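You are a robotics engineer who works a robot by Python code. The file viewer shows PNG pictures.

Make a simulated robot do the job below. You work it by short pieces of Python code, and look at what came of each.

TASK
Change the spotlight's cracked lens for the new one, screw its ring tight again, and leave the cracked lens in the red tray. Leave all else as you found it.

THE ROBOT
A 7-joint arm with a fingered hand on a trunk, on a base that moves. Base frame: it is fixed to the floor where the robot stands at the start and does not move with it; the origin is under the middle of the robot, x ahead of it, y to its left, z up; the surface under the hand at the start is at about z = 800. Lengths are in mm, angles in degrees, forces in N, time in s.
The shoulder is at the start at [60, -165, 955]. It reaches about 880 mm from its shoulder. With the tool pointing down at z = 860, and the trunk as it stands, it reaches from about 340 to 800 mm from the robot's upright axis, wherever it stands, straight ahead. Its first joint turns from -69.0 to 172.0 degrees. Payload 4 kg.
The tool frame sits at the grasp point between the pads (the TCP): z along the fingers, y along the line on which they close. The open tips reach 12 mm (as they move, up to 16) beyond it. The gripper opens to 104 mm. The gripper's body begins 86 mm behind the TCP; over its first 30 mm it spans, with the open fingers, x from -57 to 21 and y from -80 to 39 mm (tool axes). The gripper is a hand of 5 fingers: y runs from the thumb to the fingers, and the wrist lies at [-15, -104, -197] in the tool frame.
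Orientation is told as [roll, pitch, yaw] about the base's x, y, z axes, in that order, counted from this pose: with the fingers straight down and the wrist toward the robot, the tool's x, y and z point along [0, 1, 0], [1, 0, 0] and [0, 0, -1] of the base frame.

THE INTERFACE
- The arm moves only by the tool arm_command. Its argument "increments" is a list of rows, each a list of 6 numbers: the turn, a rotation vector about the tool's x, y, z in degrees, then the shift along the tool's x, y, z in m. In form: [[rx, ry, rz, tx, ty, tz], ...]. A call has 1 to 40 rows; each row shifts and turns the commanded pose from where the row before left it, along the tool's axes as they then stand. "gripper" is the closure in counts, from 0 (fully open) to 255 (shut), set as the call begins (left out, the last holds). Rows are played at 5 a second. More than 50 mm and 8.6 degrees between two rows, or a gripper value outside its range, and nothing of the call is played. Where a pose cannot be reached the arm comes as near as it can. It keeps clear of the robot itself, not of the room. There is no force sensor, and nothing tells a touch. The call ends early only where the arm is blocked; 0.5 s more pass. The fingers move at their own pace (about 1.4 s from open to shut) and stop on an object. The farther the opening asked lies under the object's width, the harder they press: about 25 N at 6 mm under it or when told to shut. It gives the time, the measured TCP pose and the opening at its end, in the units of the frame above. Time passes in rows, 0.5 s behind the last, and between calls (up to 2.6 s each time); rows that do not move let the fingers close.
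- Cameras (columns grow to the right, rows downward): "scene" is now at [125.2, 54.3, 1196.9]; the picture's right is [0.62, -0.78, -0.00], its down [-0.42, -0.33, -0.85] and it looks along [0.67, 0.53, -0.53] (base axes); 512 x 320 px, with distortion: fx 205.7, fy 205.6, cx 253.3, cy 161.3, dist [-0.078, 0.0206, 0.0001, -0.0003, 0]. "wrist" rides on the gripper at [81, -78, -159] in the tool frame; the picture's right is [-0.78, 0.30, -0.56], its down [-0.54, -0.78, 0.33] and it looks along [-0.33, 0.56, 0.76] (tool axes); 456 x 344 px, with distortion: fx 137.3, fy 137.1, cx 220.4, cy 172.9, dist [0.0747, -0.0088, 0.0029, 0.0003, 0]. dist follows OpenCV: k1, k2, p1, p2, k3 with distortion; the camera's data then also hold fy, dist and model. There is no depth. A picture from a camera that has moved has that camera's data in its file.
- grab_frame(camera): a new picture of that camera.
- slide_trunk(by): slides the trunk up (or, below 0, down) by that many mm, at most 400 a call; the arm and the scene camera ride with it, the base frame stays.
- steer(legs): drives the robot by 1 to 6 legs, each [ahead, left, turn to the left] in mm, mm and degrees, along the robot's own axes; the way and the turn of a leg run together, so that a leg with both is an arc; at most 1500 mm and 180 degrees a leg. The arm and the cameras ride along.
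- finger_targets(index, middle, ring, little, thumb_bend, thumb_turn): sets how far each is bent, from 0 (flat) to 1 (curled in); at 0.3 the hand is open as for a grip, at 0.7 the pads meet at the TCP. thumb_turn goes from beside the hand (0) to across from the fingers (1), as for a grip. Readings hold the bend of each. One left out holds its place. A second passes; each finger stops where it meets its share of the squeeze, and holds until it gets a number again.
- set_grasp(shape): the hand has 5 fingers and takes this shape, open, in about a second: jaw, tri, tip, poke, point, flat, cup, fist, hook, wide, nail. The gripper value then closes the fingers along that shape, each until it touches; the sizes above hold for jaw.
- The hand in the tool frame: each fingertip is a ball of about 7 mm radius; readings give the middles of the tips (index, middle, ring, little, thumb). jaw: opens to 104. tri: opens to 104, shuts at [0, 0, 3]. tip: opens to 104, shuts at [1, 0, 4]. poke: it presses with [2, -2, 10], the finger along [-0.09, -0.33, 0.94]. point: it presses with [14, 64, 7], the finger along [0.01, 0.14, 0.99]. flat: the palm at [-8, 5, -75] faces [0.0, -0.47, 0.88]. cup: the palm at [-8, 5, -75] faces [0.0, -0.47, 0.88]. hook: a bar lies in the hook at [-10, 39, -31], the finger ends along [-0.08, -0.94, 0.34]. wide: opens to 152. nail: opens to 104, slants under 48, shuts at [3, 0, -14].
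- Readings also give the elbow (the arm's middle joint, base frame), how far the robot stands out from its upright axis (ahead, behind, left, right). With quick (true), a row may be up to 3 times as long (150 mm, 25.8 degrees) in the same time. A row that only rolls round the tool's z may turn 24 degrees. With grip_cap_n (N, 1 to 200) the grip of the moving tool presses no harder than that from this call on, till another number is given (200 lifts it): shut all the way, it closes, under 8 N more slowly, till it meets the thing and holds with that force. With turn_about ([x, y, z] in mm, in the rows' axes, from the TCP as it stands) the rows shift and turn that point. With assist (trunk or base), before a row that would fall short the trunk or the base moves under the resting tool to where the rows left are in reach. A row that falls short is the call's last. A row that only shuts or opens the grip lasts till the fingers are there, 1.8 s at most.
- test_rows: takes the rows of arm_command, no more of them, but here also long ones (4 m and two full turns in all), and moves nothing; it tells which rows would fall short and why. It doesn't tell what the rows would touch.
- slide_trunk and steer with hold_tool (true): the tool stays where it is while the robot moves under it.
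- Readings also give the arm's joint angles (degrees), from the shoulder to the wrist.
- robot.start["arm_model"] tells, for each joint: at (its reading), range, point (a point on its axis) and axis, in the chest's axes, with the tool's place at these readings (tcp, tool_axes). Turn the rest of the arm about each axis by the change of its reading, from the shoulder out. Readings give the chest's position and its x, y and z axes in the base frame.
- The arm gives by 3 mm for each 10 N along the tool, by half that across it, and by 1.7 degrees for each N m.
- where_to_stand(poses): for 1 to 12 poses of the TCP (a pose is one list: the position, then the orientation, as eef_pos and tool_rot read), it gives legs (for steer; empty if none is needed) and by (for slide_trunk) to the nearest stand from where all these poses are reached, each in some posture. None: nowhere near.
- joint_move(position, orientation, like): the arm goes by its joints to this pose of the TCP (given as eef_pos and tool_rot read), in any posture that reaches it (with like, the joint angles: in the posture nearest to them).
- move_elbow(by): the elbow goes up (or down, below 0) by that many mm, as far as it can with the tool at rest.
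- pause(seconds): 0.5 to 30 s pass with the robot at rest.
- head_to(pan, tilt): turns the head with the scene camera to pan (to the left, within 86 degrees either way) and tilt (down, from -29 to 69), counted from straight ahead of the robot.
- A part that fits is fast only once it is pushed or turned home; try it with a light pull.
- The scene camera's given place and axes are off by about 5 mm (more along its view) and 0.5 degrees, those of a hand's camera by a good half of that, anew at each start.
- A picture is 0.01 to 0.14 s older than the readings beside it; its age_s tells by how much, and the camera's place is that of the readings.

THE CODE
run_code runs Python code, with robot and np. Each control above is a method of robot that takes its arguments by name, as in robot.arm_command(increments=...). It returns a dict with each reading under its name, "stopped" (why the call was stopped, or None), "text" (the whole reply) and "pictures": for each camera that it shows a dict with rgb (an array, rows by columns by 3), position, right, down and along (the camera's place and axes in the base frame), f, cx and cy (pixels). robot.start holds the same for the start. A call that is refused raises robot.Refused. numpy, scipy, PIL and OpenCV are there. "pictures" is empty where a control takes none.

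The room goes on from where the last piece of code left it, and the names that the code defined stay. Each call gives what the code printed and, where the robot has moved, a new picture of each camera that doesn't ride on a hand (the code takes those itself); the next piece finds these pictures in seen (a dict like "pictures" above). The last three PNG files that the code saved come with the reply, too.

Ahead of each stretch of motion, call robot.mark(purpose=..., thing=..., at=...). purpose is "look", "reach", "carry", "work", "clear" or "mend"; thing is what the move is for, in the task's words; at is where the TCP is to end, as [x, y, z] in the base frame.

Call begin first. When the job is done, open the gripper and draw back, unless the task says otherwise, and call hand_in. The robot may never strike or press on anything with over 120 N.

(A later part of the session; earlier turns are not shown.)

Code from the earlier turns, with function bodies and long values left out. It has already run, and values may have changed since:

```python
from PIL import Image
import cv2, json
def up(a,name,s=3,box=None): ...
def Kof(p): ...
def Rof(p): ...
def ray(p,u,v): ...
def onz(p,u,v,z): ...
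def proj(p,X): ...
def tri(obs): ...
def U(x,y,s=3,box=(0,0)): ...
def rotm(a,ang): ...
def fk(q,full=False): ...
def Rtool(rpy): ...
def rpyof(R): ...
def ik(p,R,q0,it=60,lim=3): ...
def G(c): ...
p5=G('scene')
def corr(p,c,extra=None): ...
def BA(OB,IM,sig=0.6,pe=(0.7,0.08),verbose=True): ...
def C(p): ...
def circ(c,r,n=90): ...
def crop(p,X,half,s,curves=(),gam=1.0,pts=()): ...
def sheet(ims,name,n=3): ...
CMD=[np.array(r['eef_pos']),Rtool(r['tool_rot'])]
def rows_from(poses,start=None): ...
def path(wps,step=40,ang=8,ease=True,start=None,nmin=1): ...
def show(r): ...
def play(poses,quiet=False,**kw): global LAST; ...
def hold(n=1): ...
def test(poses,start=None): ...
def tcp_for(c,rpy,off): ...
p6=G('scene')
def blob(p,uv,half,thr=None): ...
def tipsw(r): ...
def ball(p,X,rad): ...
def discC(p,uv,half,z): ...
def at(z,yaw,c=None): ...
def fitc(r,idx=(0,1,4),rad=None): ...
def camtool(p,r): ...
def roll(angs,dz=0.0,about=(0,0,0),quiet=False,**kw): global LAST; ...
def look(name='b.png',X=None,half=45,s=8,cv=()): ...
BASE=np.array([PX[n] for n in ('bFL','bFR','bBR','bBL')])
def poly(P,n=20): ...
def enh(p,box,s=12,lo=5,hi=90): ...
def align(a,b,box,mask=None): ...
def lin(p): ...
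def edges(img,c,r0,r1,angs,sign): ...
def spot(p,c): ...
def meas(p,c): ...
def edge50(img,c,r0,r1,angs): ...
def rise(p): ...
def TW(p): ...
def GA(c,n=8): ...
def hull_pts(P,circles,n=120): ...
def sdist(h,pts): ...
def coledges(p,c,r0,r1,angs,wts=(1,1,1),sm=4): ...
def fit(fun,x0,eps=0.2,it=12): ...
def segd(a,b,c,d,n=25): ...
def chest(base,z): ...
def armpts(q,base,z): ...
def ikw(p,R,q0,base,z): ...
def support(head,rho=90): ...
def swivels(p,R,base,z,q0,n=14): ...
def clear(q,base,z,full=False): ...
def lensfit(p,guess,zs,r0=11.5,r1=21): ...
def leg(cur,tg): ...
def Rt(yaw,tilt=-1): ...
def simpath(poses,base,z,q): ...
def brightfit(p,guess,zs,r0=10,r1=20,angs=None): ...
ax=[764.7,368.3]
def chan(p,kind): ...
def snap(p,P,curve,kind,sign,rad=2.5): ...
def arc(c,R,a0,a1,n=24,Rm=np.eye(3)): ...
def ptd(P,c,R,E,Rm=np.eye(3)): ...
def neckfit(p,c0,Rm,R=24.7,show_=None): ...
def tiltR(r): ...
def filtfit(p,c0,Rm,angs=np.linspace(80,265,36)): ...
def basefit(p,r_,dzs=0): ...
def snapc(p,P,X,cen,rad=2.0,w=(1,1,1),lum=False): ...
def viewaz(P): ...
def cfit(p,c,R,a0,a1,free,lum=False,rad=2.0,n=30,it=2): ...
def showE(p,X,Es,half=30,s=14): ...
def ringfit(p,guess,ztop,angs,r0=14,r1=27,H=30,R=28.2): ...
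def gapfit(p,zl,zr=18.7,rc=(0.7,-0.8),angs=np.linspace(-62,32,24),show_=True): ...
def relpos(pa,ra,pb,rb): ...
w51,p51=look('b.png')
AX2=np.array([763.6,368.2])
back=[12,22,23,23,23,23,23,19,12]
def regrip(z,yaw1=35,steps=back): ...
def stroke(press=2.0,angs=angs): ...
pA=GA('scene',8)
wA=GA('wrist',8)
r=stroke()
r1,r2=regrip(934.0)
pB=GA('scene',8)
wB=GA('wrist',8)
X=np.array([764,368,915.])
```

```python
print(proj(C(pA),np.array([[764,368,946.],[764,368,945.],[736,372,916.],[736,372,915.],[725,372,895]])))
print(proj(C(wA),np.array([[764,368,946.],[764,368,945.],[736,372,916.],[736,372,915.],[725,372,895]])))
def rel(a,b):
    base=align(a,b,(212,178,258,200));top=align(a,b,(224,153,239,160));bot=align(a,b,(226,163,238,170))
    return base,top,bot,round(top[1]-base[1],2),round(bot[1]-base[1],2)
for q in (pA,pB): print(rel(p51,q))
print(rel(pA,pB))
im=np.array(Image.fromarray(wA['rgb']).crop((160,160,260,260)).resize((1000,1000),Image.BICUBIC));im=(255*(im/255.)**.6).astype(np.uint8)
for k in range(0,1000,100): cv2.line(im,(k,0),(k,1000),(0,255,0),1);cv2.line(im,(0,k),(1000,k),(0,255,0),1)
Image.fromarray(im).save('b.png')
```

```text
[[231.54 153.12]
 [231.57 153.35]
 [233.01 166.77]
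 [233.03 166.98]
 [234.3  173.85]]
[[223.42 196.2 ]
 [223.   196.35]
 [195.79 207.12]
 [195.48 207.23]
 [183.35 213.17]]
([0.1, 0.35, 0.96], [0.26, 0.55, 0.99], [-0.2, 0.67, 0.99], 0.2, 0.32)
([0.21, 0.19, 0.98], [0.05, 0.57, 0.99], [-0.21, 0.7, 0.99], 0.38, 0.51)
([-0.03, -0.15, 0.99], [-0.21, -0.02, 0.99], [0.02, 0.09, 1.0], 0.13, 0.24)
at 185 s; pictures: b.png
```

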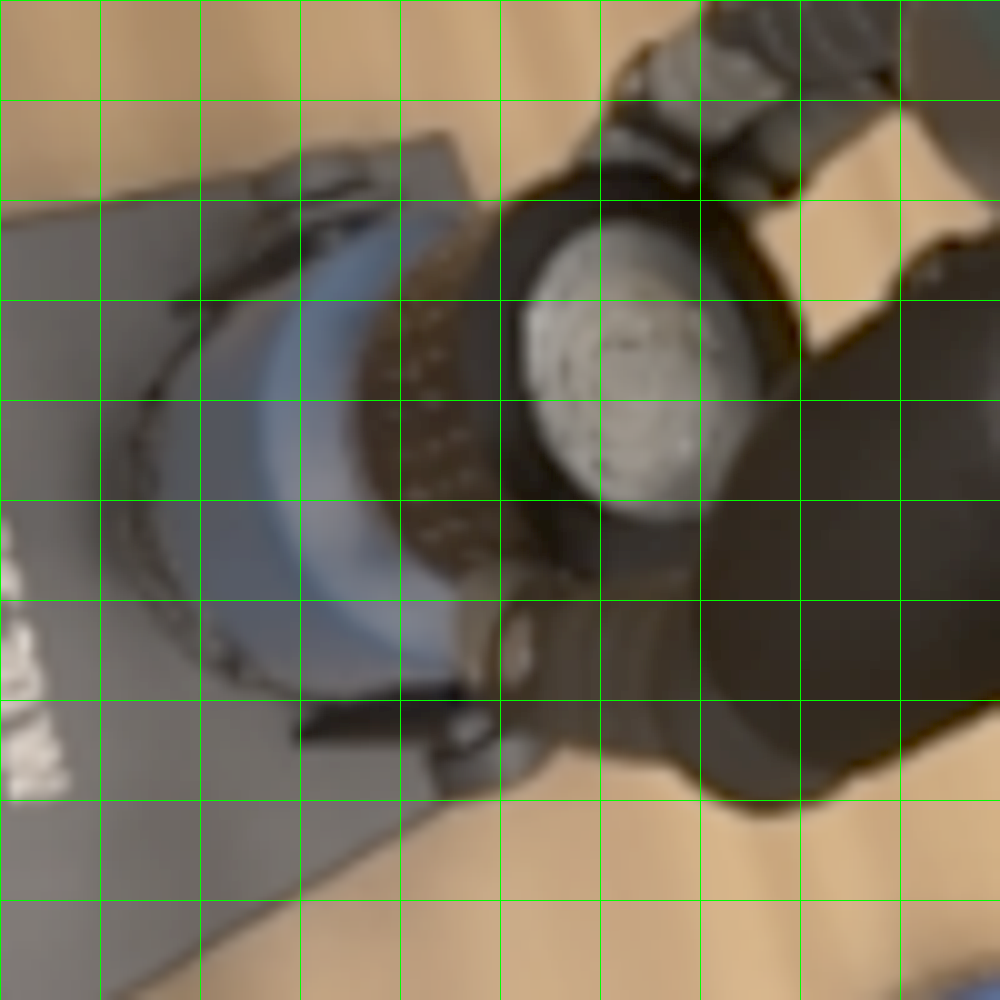

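```python
HIST=[]
for k,z in ((3,933.5),(4,933.0),(5,932.5)):
    r=stroke(press=1.0);show(r)
    lag=r['tool_rot'][2]+145
    if r['stopped'] or abs(lag)>1.2: print('lag',lag);break
    r1,r2=regrip(z);show(r2)
    q=GA('scene',8);HIST.append(q);print(k,rel(p51,q))
w55,p55=look('b.png')
```

```text
t 187.5 stop None pos [763.5, 367.6, 932.9] rot [0.3, -0.2, -145.0] gap 44.7 | cmd [763.6  368.2  932.25] [   0.    0. -145.]
   q [96.1, -0.7, -112.8, 51.5, -67.8, 113.4, 5.4] elbow [585.9, 257.2, 1199.7] tips [[9.1, 30.5, 3.8], [-9.1, 31.0, 3.9], [-25.1, -4.1, -65.9], [-37.2, -6.0, -69.6], [-0.4, -33.1, 3.3]]
t 192.9 stop None pos [763.4, 366.8, 932.4] rot [0.1, 0.0, 34.9] gap 46.9 | cmd [763.6 368.2 933.5] [ 0.  0. 35.]
   q [111.4, 32.6, -125.6, 104.1, -100.5, 30.2, -143.7] elbow [498.5, 77.8, 1265.3] tips [[8.5, 33.1, 3.5], [-9.0, 33.5, 3.1], [-25.3, -6.4, -59.9], [-35.8, -7.4, -65.7], [-0.5, -31.6, 2.9]]
3 ([0.05, 0.04, 1.0], [0.07, 0.65, 0.99], [-0.32, 0.71, 0.98], 0.61, 0.67)
t 195.1 stop None pos [764.4, 367.5, 932.3] rot [0.4, 0.1, -145.2] gap 44.5 | cmd [763.6  368.2  931.75] [   0.    0. -145.]
   q [96.3, -0.4, -112.7, 52.0, -67.6, 113.0, 5.9] elbow [586.4, 252.8, 1200.7] tips [[9.4, 30.9, 3.7], [-8.8, 30.8, 4.2], [-24.5, -3.8, -65.5], [-36.4, -4.9, -69.9], [0.1, -32.6, 3.2]]
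t 200.8 stop None pos [766.1, 367.0, 931.0] rot [-0.2, 0.0, 35.1] gap 45.9 | cmd [763.6 368.2 933. ] [ 0.  0. 35.]
   q [111.2, 32.7, -125.5, 104.0, -100.7, 30.2, -144.0] elbow [498.5, 78.5, 1269.7] tips [[9.5, 32.1, 3.8], [-9.0, 32.1, 4.3], [-25.3, -7.1, -61.2], [-36.0, -7.8, -66.2], [-0.7, -32.2, 3.3]]
4 ([-0.08, -0.08, 0.99], [-0.04, 0.8, 0.98], [-0.04, 0.6, 0.98], 0.88, 0.68)
t 203.1 stop None pos [764.2, 367.7, 930.9] rot [0.2, -0.3, -145.0] gap 44.5 | cmd [763.6  368.2  931.25] [   0.    0. -145.]
   q [95.7, -0.9, -113.2, 51.2, -67.6, 112.9, 5.1] elbow [583.9, 259.0, 1200.4] tips [[9.1, 31.5, 4.1], [-10.3, 32.0, 4.5], [-25.4, -3.7, -65.2], [-37.4, -5.8, -70.4], [-0.4, -32.8, 2.8]]
t 208.5 stop None pos [763.3, 369.0, 930.9] rot [0.0, 0.4, 35.1] gap 46.9 | cmd [763.6 368.2 932.5] [ 0.  0. 35.]
   q [111.7, 32.1, -126.3, 103.7, -99.3, 29.7, -144.6] elbow [499.4, 78.9, 1271.2] tips [[8.7, 31.3, 4.0], [-8.8, 31.8, 4.1], [-25.3, -7.9, -59.6], [-35.7, -7.7, -66.1], [-0.1, -32.4, 3.1]]
5 ([0.05, 0.03, 1.0], [-0.16, 1.17, 0.99], [0.12, 0.85, 0.98], 1.14, 0.82)
at 209 s; pictures: scene, b.png
```

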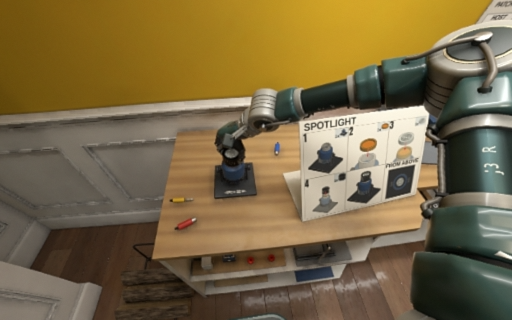

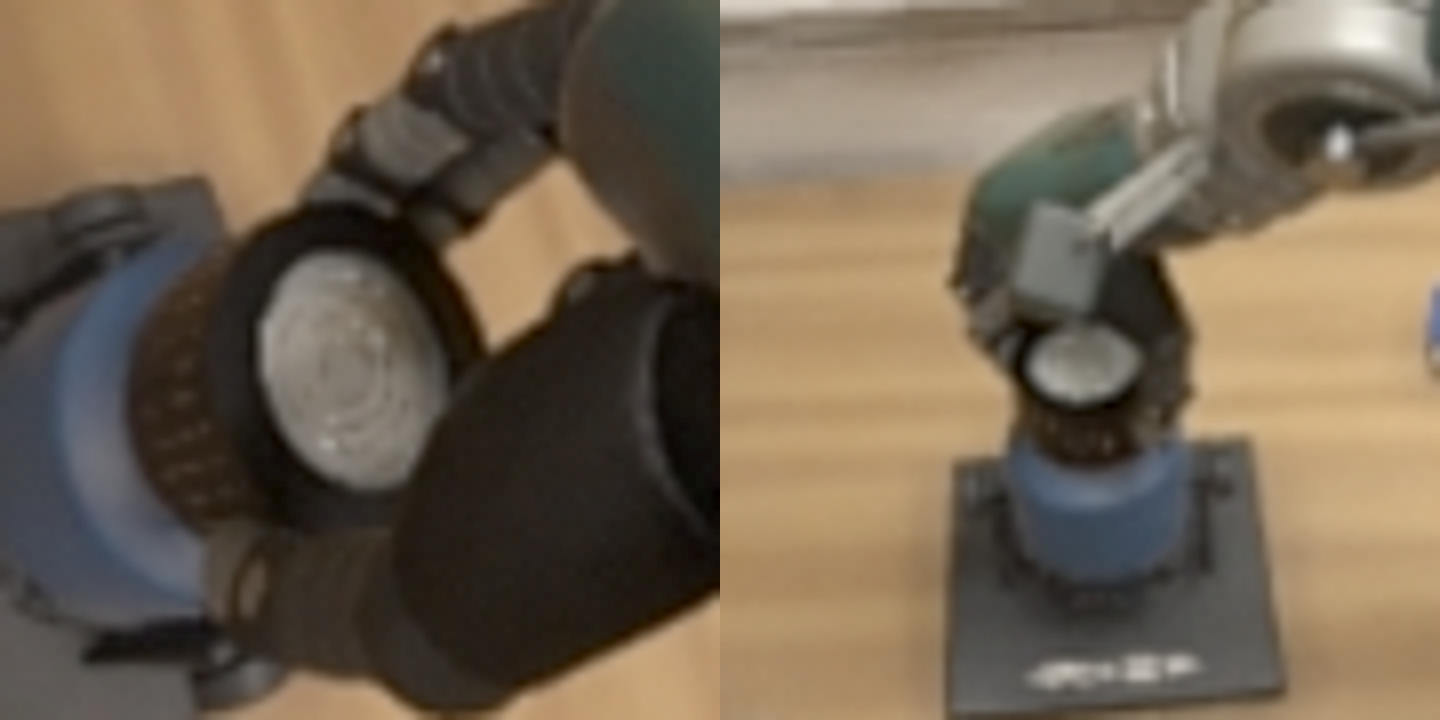

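```python
def part(an,press=0.0):
    ps=[];y=rpyof(CMD[1])[2];p0=CMD[0].copy();acc=0
    for i,a in enumerate(an):
        y+=a;acc+=abs(a)
        ps.append((p0-[0,0,press*min(1,(i+1)/2)+0.8*acc/180],Rtool([0,0,y])))
    r=play(ps,gripper=255,quiet=True)
    lag=r['tool_rot'][2]-y
    b=align(p51,r['pictures']['scene'] if 'scene' in r['pictures'] else G('scene'),(212,178,258,200))
    print('yaw',round(y,1),'lag',round(lag,2),'rot',r['tool_rot'],'pos',r['eef_pos'],'gap',r['finger_gap'],'tips',[r['fingertips'][i] for i in (0,1,4)],'base',b,r['stopped'])
    return r,lag
for an,pr in (([-8,-17,-22,-23,-23,-17],0.5),([-18,-17],0),([-18,-17],0)):
    r,lag=part(an,pr)
    if r['stopped'] or abs(lag)>0.9: break
w56,p56=look('b.png')
```

```text
yaw -75.0 lag 0.0 rot [0.3, -0.1, -75.0] pos [763.5, 369.4, 930.5] gap 45.1 tips [[8.7, 31.3, 4.0], [-8.9, 31.2, 3.5], [0.0, -33.1, 3.0]] base [-0.12, -0.15, 0.94] None
yaw -110.0 lag 0.1 rot [0.1, 0.1, -109.9] pos [763.6, 369.3, 930.4] gap 45.1 tips [[8.7, 30.8, 4.3], [-8.9, 31.2, 3.5], [0.0, -33.1, 3.0]] base [0.05, -0.07, 0.97] None
yaw -145.0 lag -0.1 rot [0.0, 0.1, -145.1] pos [763.3, 368.3, 930.4] gap 44.7 tips [[8.7, 30.8, 4.3], [-8.9, 31.2, 3.5], [0.1, -34.2, 4.1]] base [0.06, -0.12, 0.97] None
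at 212 s; pictures: scene, b.png
```

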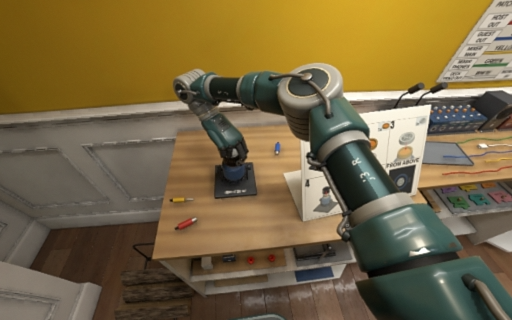

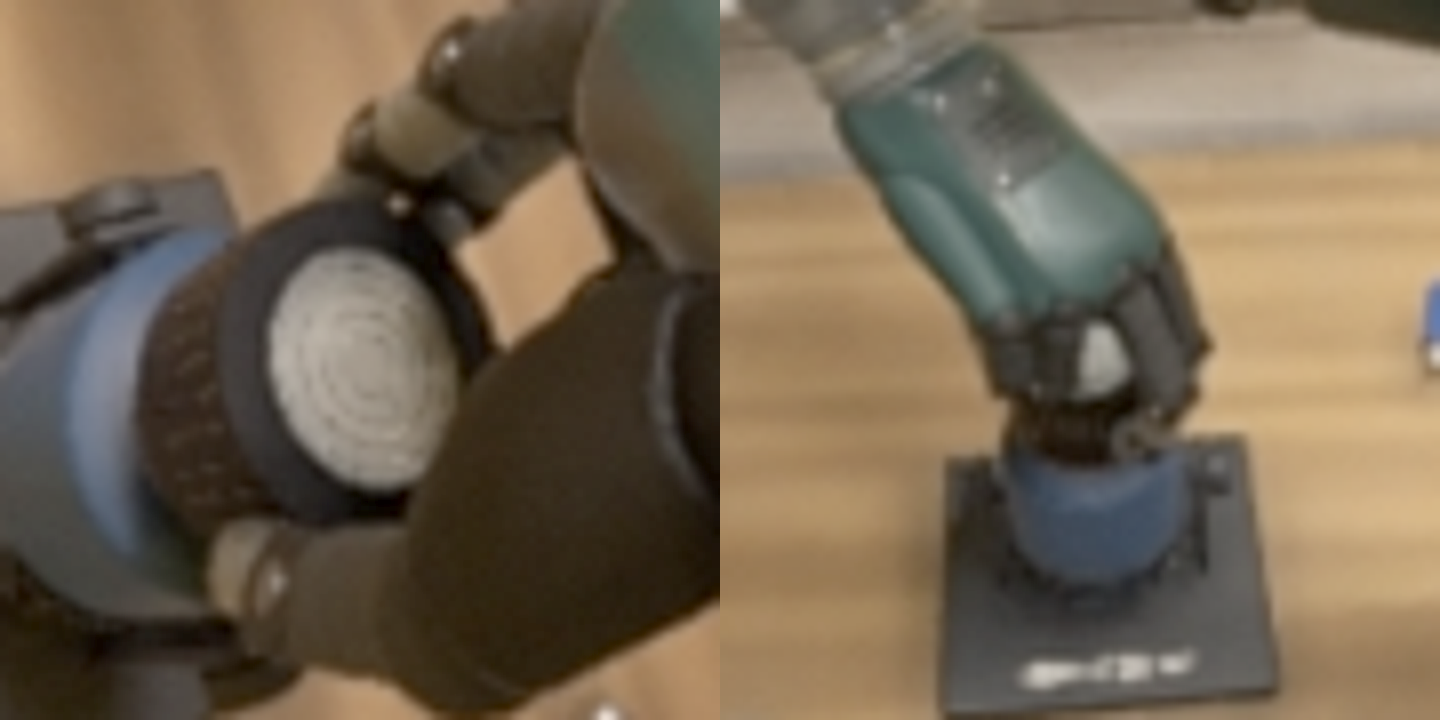

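```python
r1,r2=regrip(932.0);show(r2)
q=GA('scene',8);HIST.append(q);print(rel(p51,q));wC=GA('wrist',8)
WS=[]
for i in range(6):
    r,lag=part([-15,-15],0.5 if i==0 else 0)
    WS.append(G('wrist'))
    tp=r['fingertips']
    if r['stopped'] or abs(lag)>0.7 or abs(tp[4][0])>2.5: break
w57,p57=look('b.png')
```

```text
t 217.2 stop None pos [763.7, 368.6, 930.4] rot [-0.1, 0.2, 34.9] gap 46.5 | cmd [763.6 368.2 932. ] [ 0.  0. 35.]
   q [110.4, 32.8, -124.5, 103.9, -100.8, 31.2, -144.2] elbow [498.7, 74.5, 1263.0] tips [[8.6, 31.5, 3.8], [-9.0, 32.1, 3.5], [-25.2, -7.3, -60.3], [-36.7, -6.5, -65.6], [-0.8, -32.5, 3.0]]
([-0.13, -0.05, 1.0], [-0.16, 1.16, 0.99], [0.03, 0.85, 0.97], 1.21, 0.9)
yaw 5.0 lag 0.4 rot [0.1, -0.3, 5.4] pos [762.3, 369.6, 930.1] gap 44.8 tips [[8.6, 31.5, 3.8], [-9.0, 32.1, 3.5], [-0.8, -32.5, 3.0]] base [0.12, 0.2, 0.96] None
yaw -25.0 lag 0.6 rot [0.1, 0.1, -24.4] pos [762.7, 369.9, 930.1] gap 43.8 tips [[9.8, 32.2, 3.2], [-8.3, 33.7, 3.9], [-2.9, -31.4, 2.5]] base [-0.01, 0.07, 0.95] None
at 219 s; pictures: scene, b.png
```

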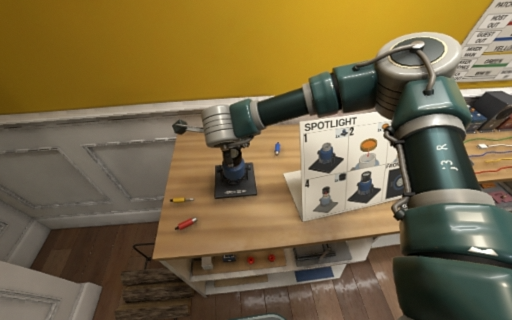

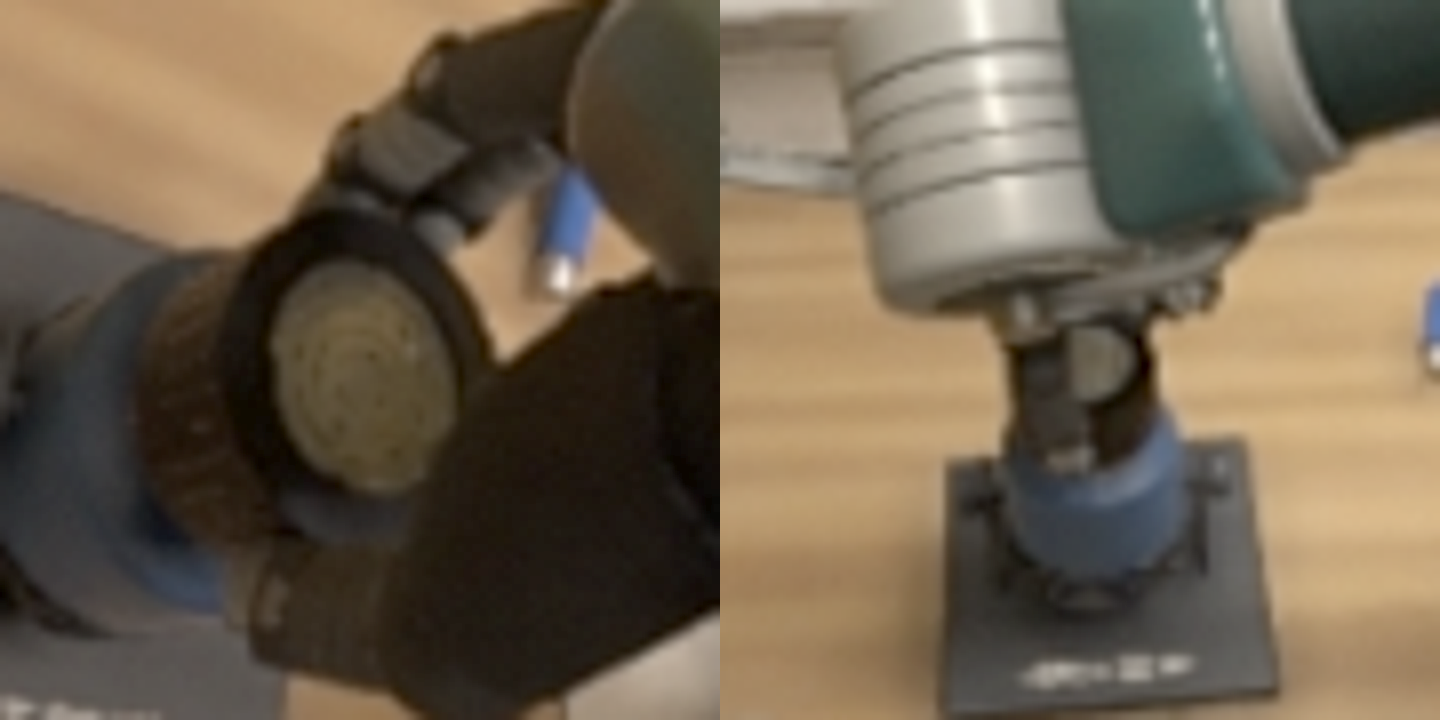

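```python
wD=GA('wrist',8)
r,lag=part([-12,-13]);show(r)
wE=GA('wrist',8)
Xc=lambda w:None
def wc(w,x0=180,y0=160,n=90,s=7,g=0.55):
    im=np.array(Image.fromarray(w['rgb']).crop((x0,y0,x0+n,y0+n)).resize((n*s,n*s),Image.BICUBIC));return (255*(im/255.)**g).astype(np.uint8)
sheet([wc(x) for x in (wC,WS[0],wD,wE)],'b.png',n=2)
```

```text
yaw -50.0 lag 1.3 rot [0.2, 0.0, -48.7] pos [765.1, 369.1, 931.1] gap 42.8 tips [[11.2, 31.2, 4.9], [-8.3, 33.7, 3.9], [-7.1, -32.6, 2.4]] base [0.11, 0.08, 0.93] None
t 220.2 stop None pos [765.1, 369.1, 931.1] rot [0.2, 0.0, -48.7] gap 42.8 | cmd [763.6  368.2  931.12] [  0.   0. -50.]
   q [103.8, 15.3, -114.4, 98.6, -111.3, 88.0, -54.5] elbow [557.3, 161.6, 1245.5] tips [[11.2, 31.2, 4.9], [-8.3, 33.7, 3.9], [-25.2, -3.6, -65.7], [-36.7, -4.7, -70.8], [-7.1, -32.6, 2.4]]
at 220 s; pictures: scene, b.png
```

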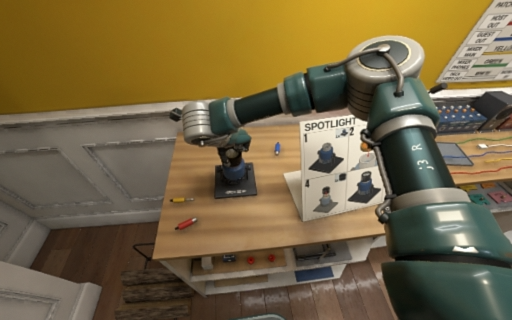

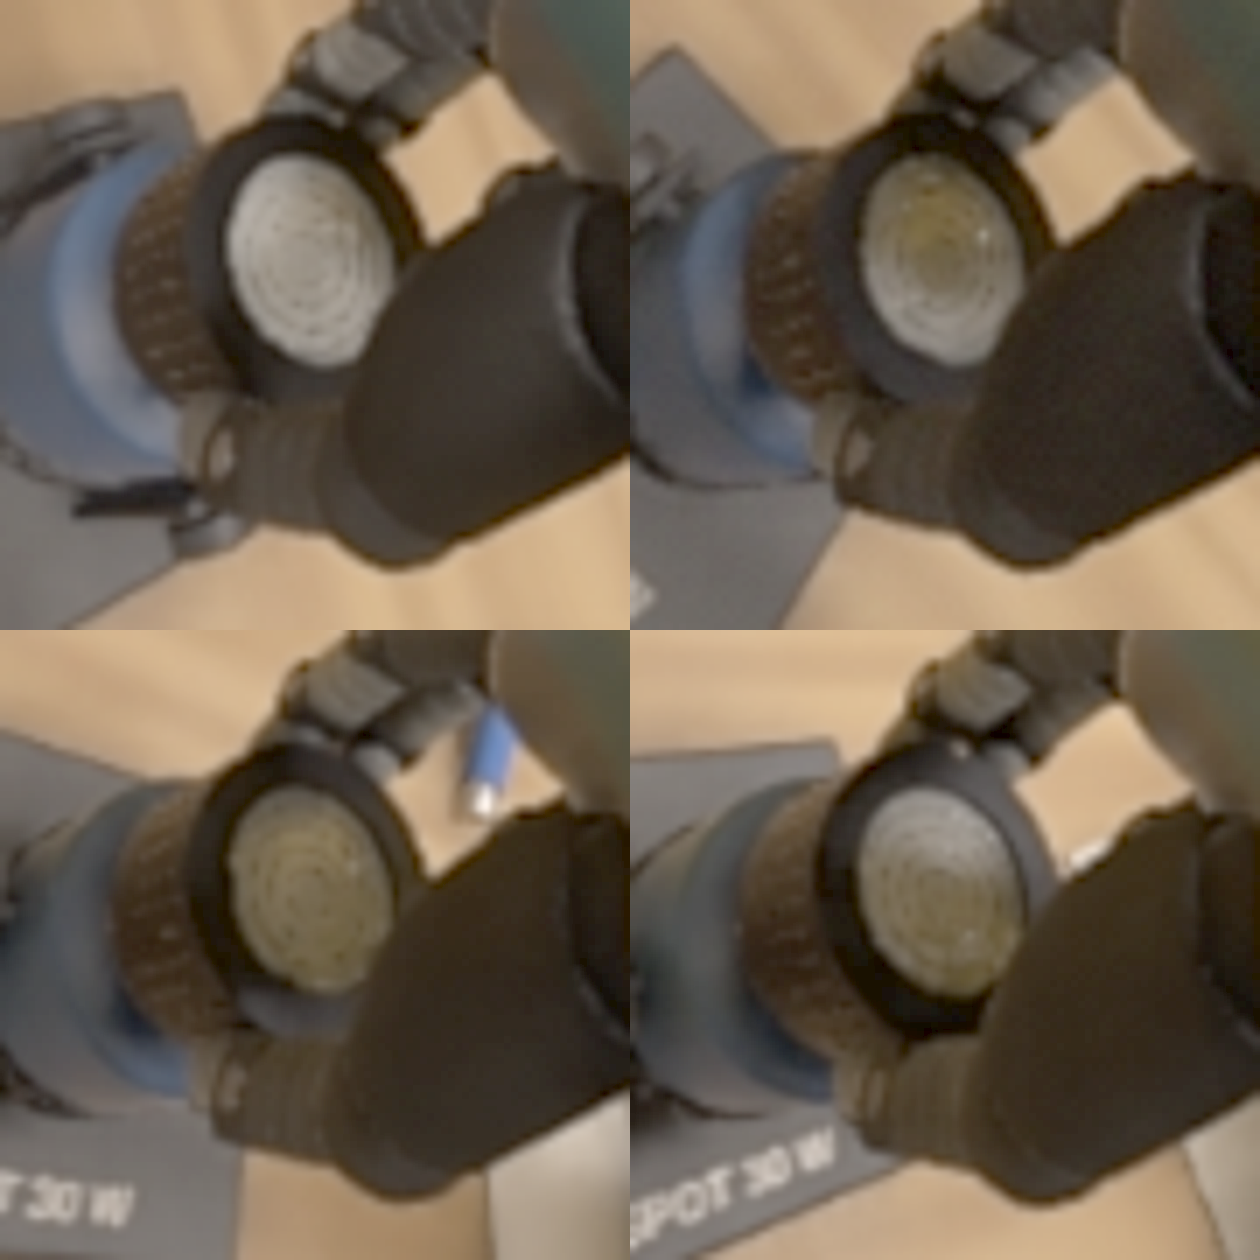

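```python
r,lag=part([-10,-10]);show(r)
wF=GA('wrist',8)
sheet([wc(x,185,175,60,10) for x in (wD,wE,wF)],'b.png',n=3)
```

```text
yaw -70.0 lag 1.0 rot [0.1, -0.2, -69.0] pos [767.9, 369.4, 930.7] gap 42.5 tips [[10.7, 29.7, 3.9], [-9.1, 34.0, 4.0], [9.3, -29.0, 3.5]] base [0.25, 0.63, 0.89] None
t 221.1 stop None pos [767.9, 369.4, 930.7] rot [0.1, -0.2, -69.0] gap 42.5 | cmd [763.6  368.2  931.03] [  0.   0. -70.]
   q [101.7, 10.3, -112.5, 89.8, -103.5, 97.6, -41.6] elbow [568.0, 193.1, 1235.7] tips [[10.7, 29.7, 3.9], [-9.1, 34.0, 4.0], [-25.2, -3.6, -65.7], [-36.7, -4.7, -70.8], [9.3, -29.0, 3.5]]
at 221 s; pictures: scene, b.png
```

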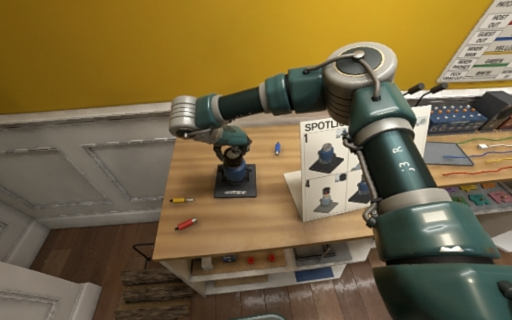

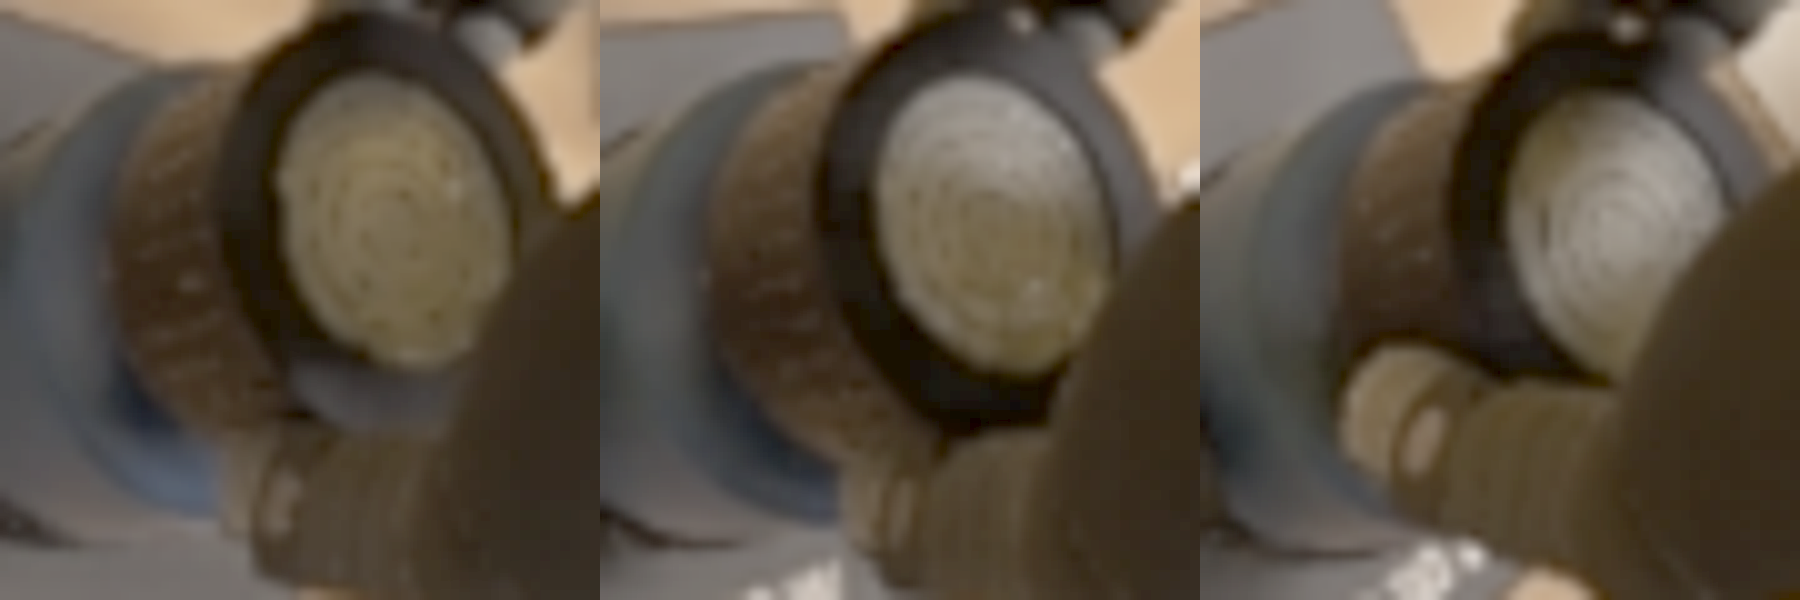

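```python
pF=GA('scene',8)
print(align(p51,pF,(212,185,258,200)),align(p51,pF,(165,195,200,232)),align(p51,pF,(212,190,230,200)),align(p51,pF,(242,188,260,198)))
X=np.array([764,368,850.])
sheet([crop(q,X,40,10,(),0.7)[0] for q in (p51,pF)],'b.png')
```

```text
[-0.05, 0.66, 0.85] [0.08, 0.55, 0.92] [-0.36, 0.08, 0.86] [0.27, 1.41, 0.95]
at 221 s; pictures: b.png
```

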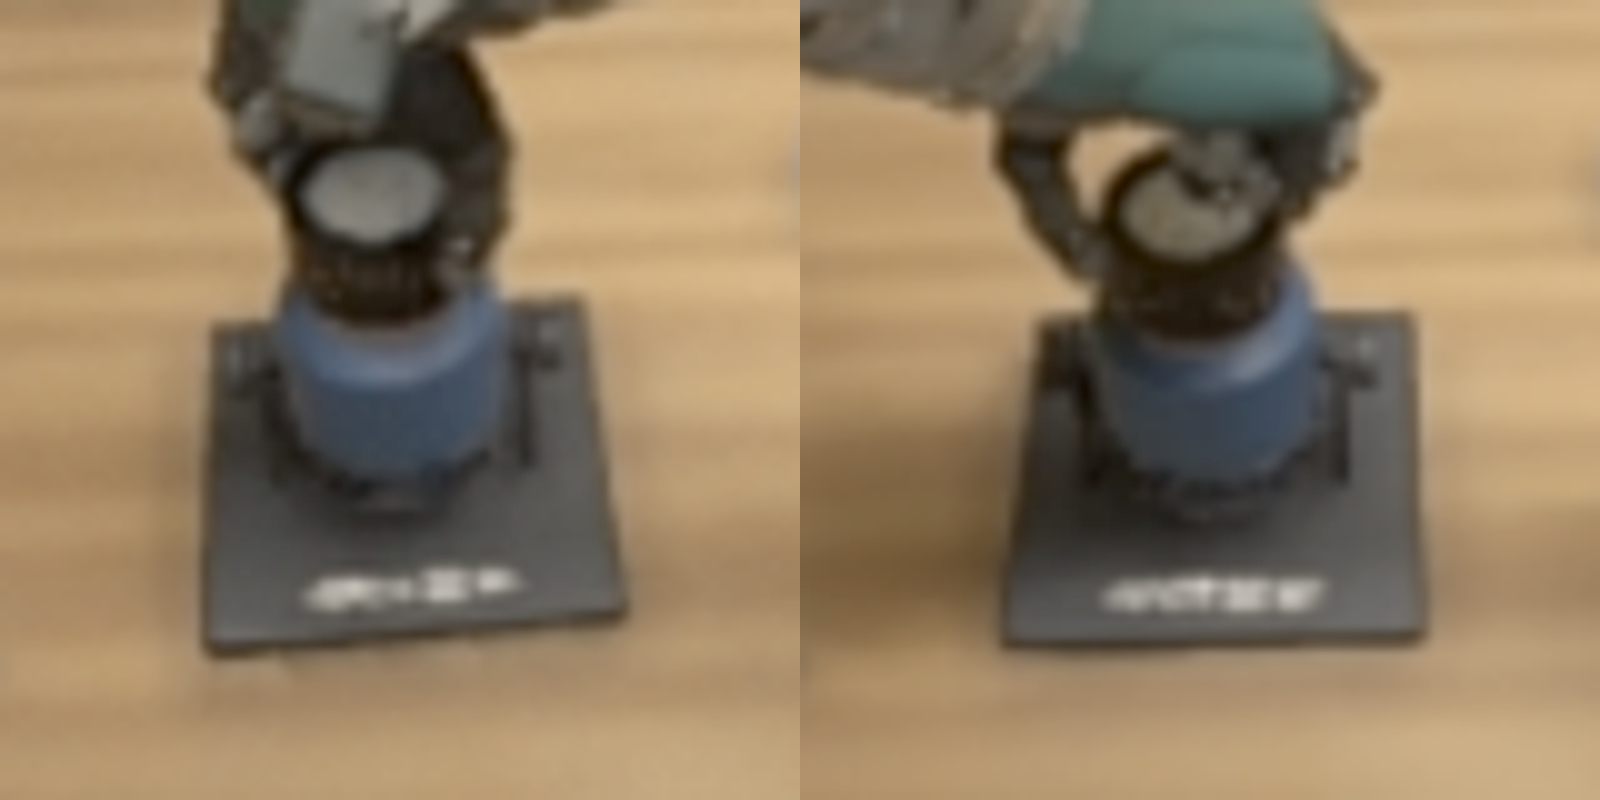

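```python
import inspect;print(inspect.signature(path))
end=np.array([650,400,1060.])
p0=CMD[0].copy()
ps=hold(3)+path([(p0+[0,0,55],[0,0,-70]),(np.array([725,378,1035.]),[0,0,-52]),(end,[0,0,-20])],step=25)
print(len(ps));t=test(ps)
if 'every row is in reach' in t['text']:
    robot.mark(purpose="clear", thing="spotlight's ring", at=end.tolist())
    r=play(ps,gripper=0)
    pG=GA('scene',8);wG=GA('wrist',8)
    X=np.array([764,368,890.])
    sheet([crop(pG,X,40,10,(),0.7)[0],crop(wG,X,40,10,(),0.7)[0]],'b.png');up(wG['rgb'],'a.png',3)
```

```text
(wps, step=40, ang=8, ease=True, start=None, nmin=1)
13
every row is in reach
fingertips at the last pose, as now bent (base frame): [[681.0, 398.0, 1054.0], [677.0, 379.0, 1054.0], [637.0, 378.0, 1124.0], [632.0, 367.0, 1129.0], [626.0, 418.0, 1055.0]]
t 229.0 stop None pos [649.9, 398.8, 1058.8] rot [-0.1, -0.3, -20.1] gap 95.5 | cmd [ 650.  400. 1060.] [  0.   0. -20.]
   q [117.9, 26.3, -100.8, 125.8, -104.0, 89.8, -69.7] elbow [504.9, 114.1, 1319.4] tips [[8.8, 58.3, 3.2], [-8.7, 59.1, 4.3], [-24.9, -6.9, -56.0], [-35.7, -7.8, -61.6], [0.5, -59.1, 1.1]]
at 235 s; pictures: scene, b.png, a.png
```

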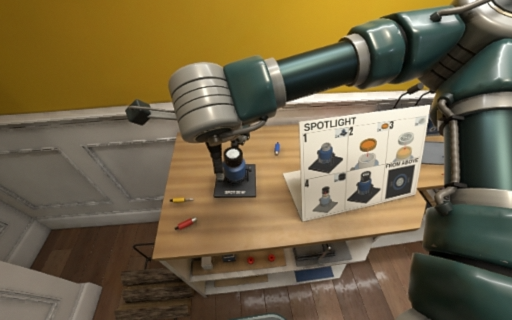

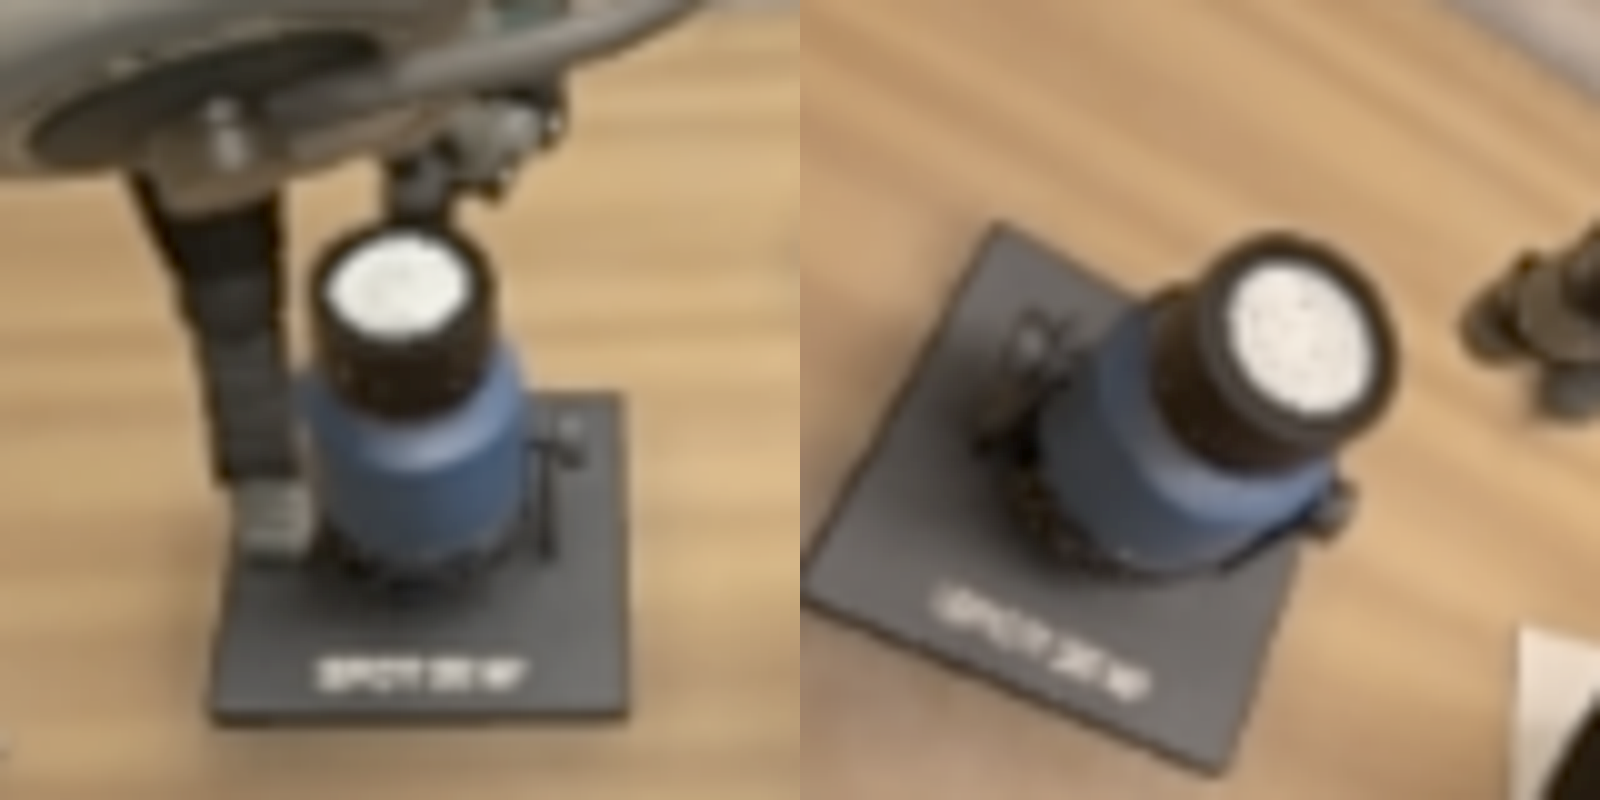

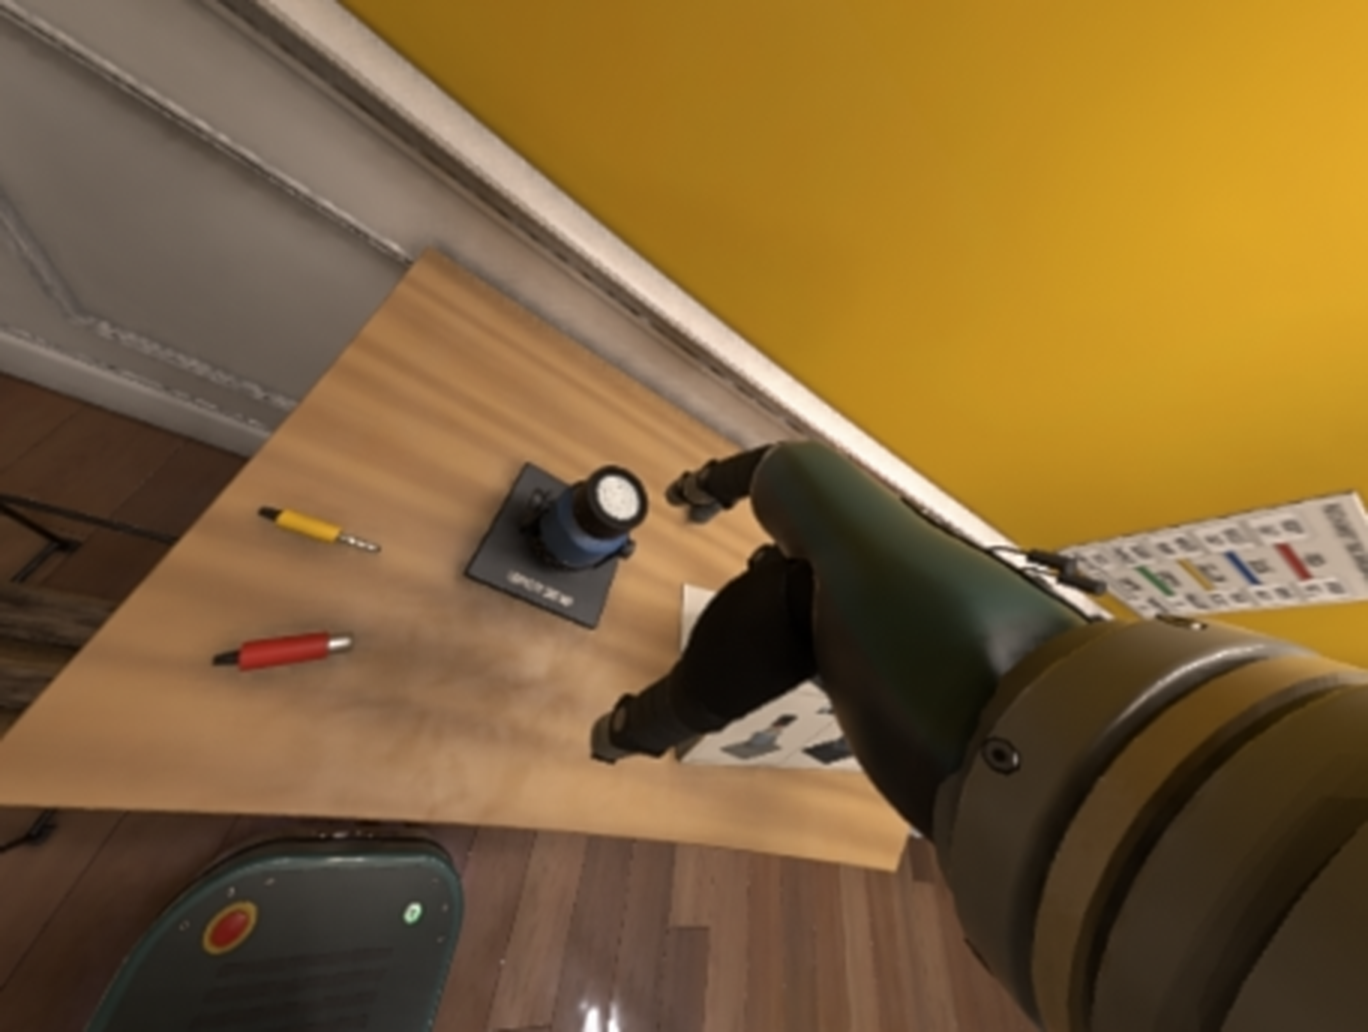

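```python
X=np.array([764,368,890.])
cv=[circ([ax[0],ax[1],943.5],28.3) if len(inspect.signature(circ).parameters)>=2 else None]
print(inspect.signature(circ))
try:
    cvs=[cv[0],poly(BASE)]
    sheet([crop(q,X,40,8,cvs,0.7)[0] for q in (p5,p6,pG)],'b.png')
except Exception as e:
    print(e);sheet([crop(q,X,40,8,(),0.7)[0] for q in (p5,p6,pG)],'b.png')
```

```text
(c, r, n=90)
at 235 s; pictures: b.png
```

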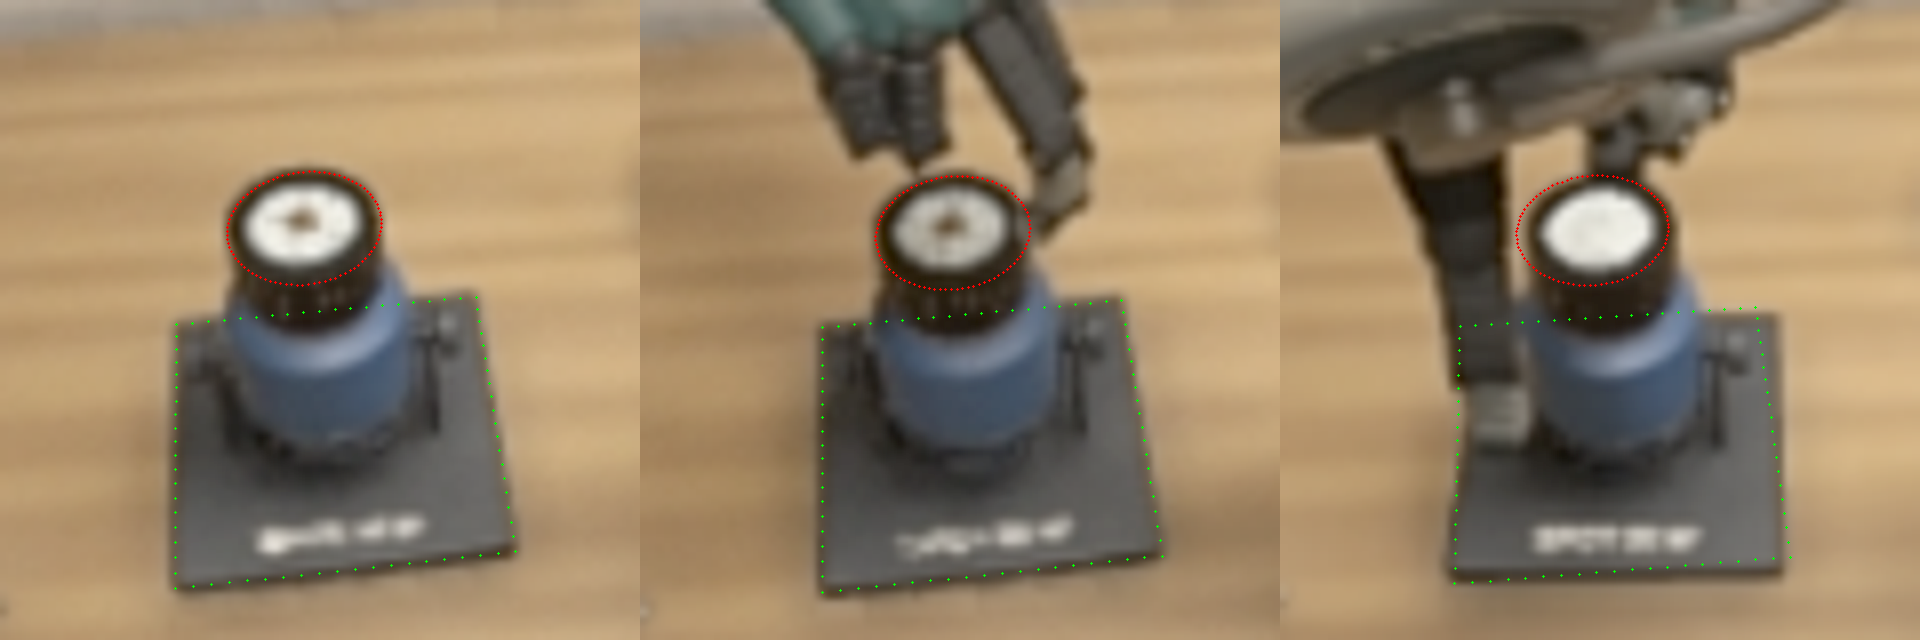

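Request:
hand_in()

```text
Handed in.
```

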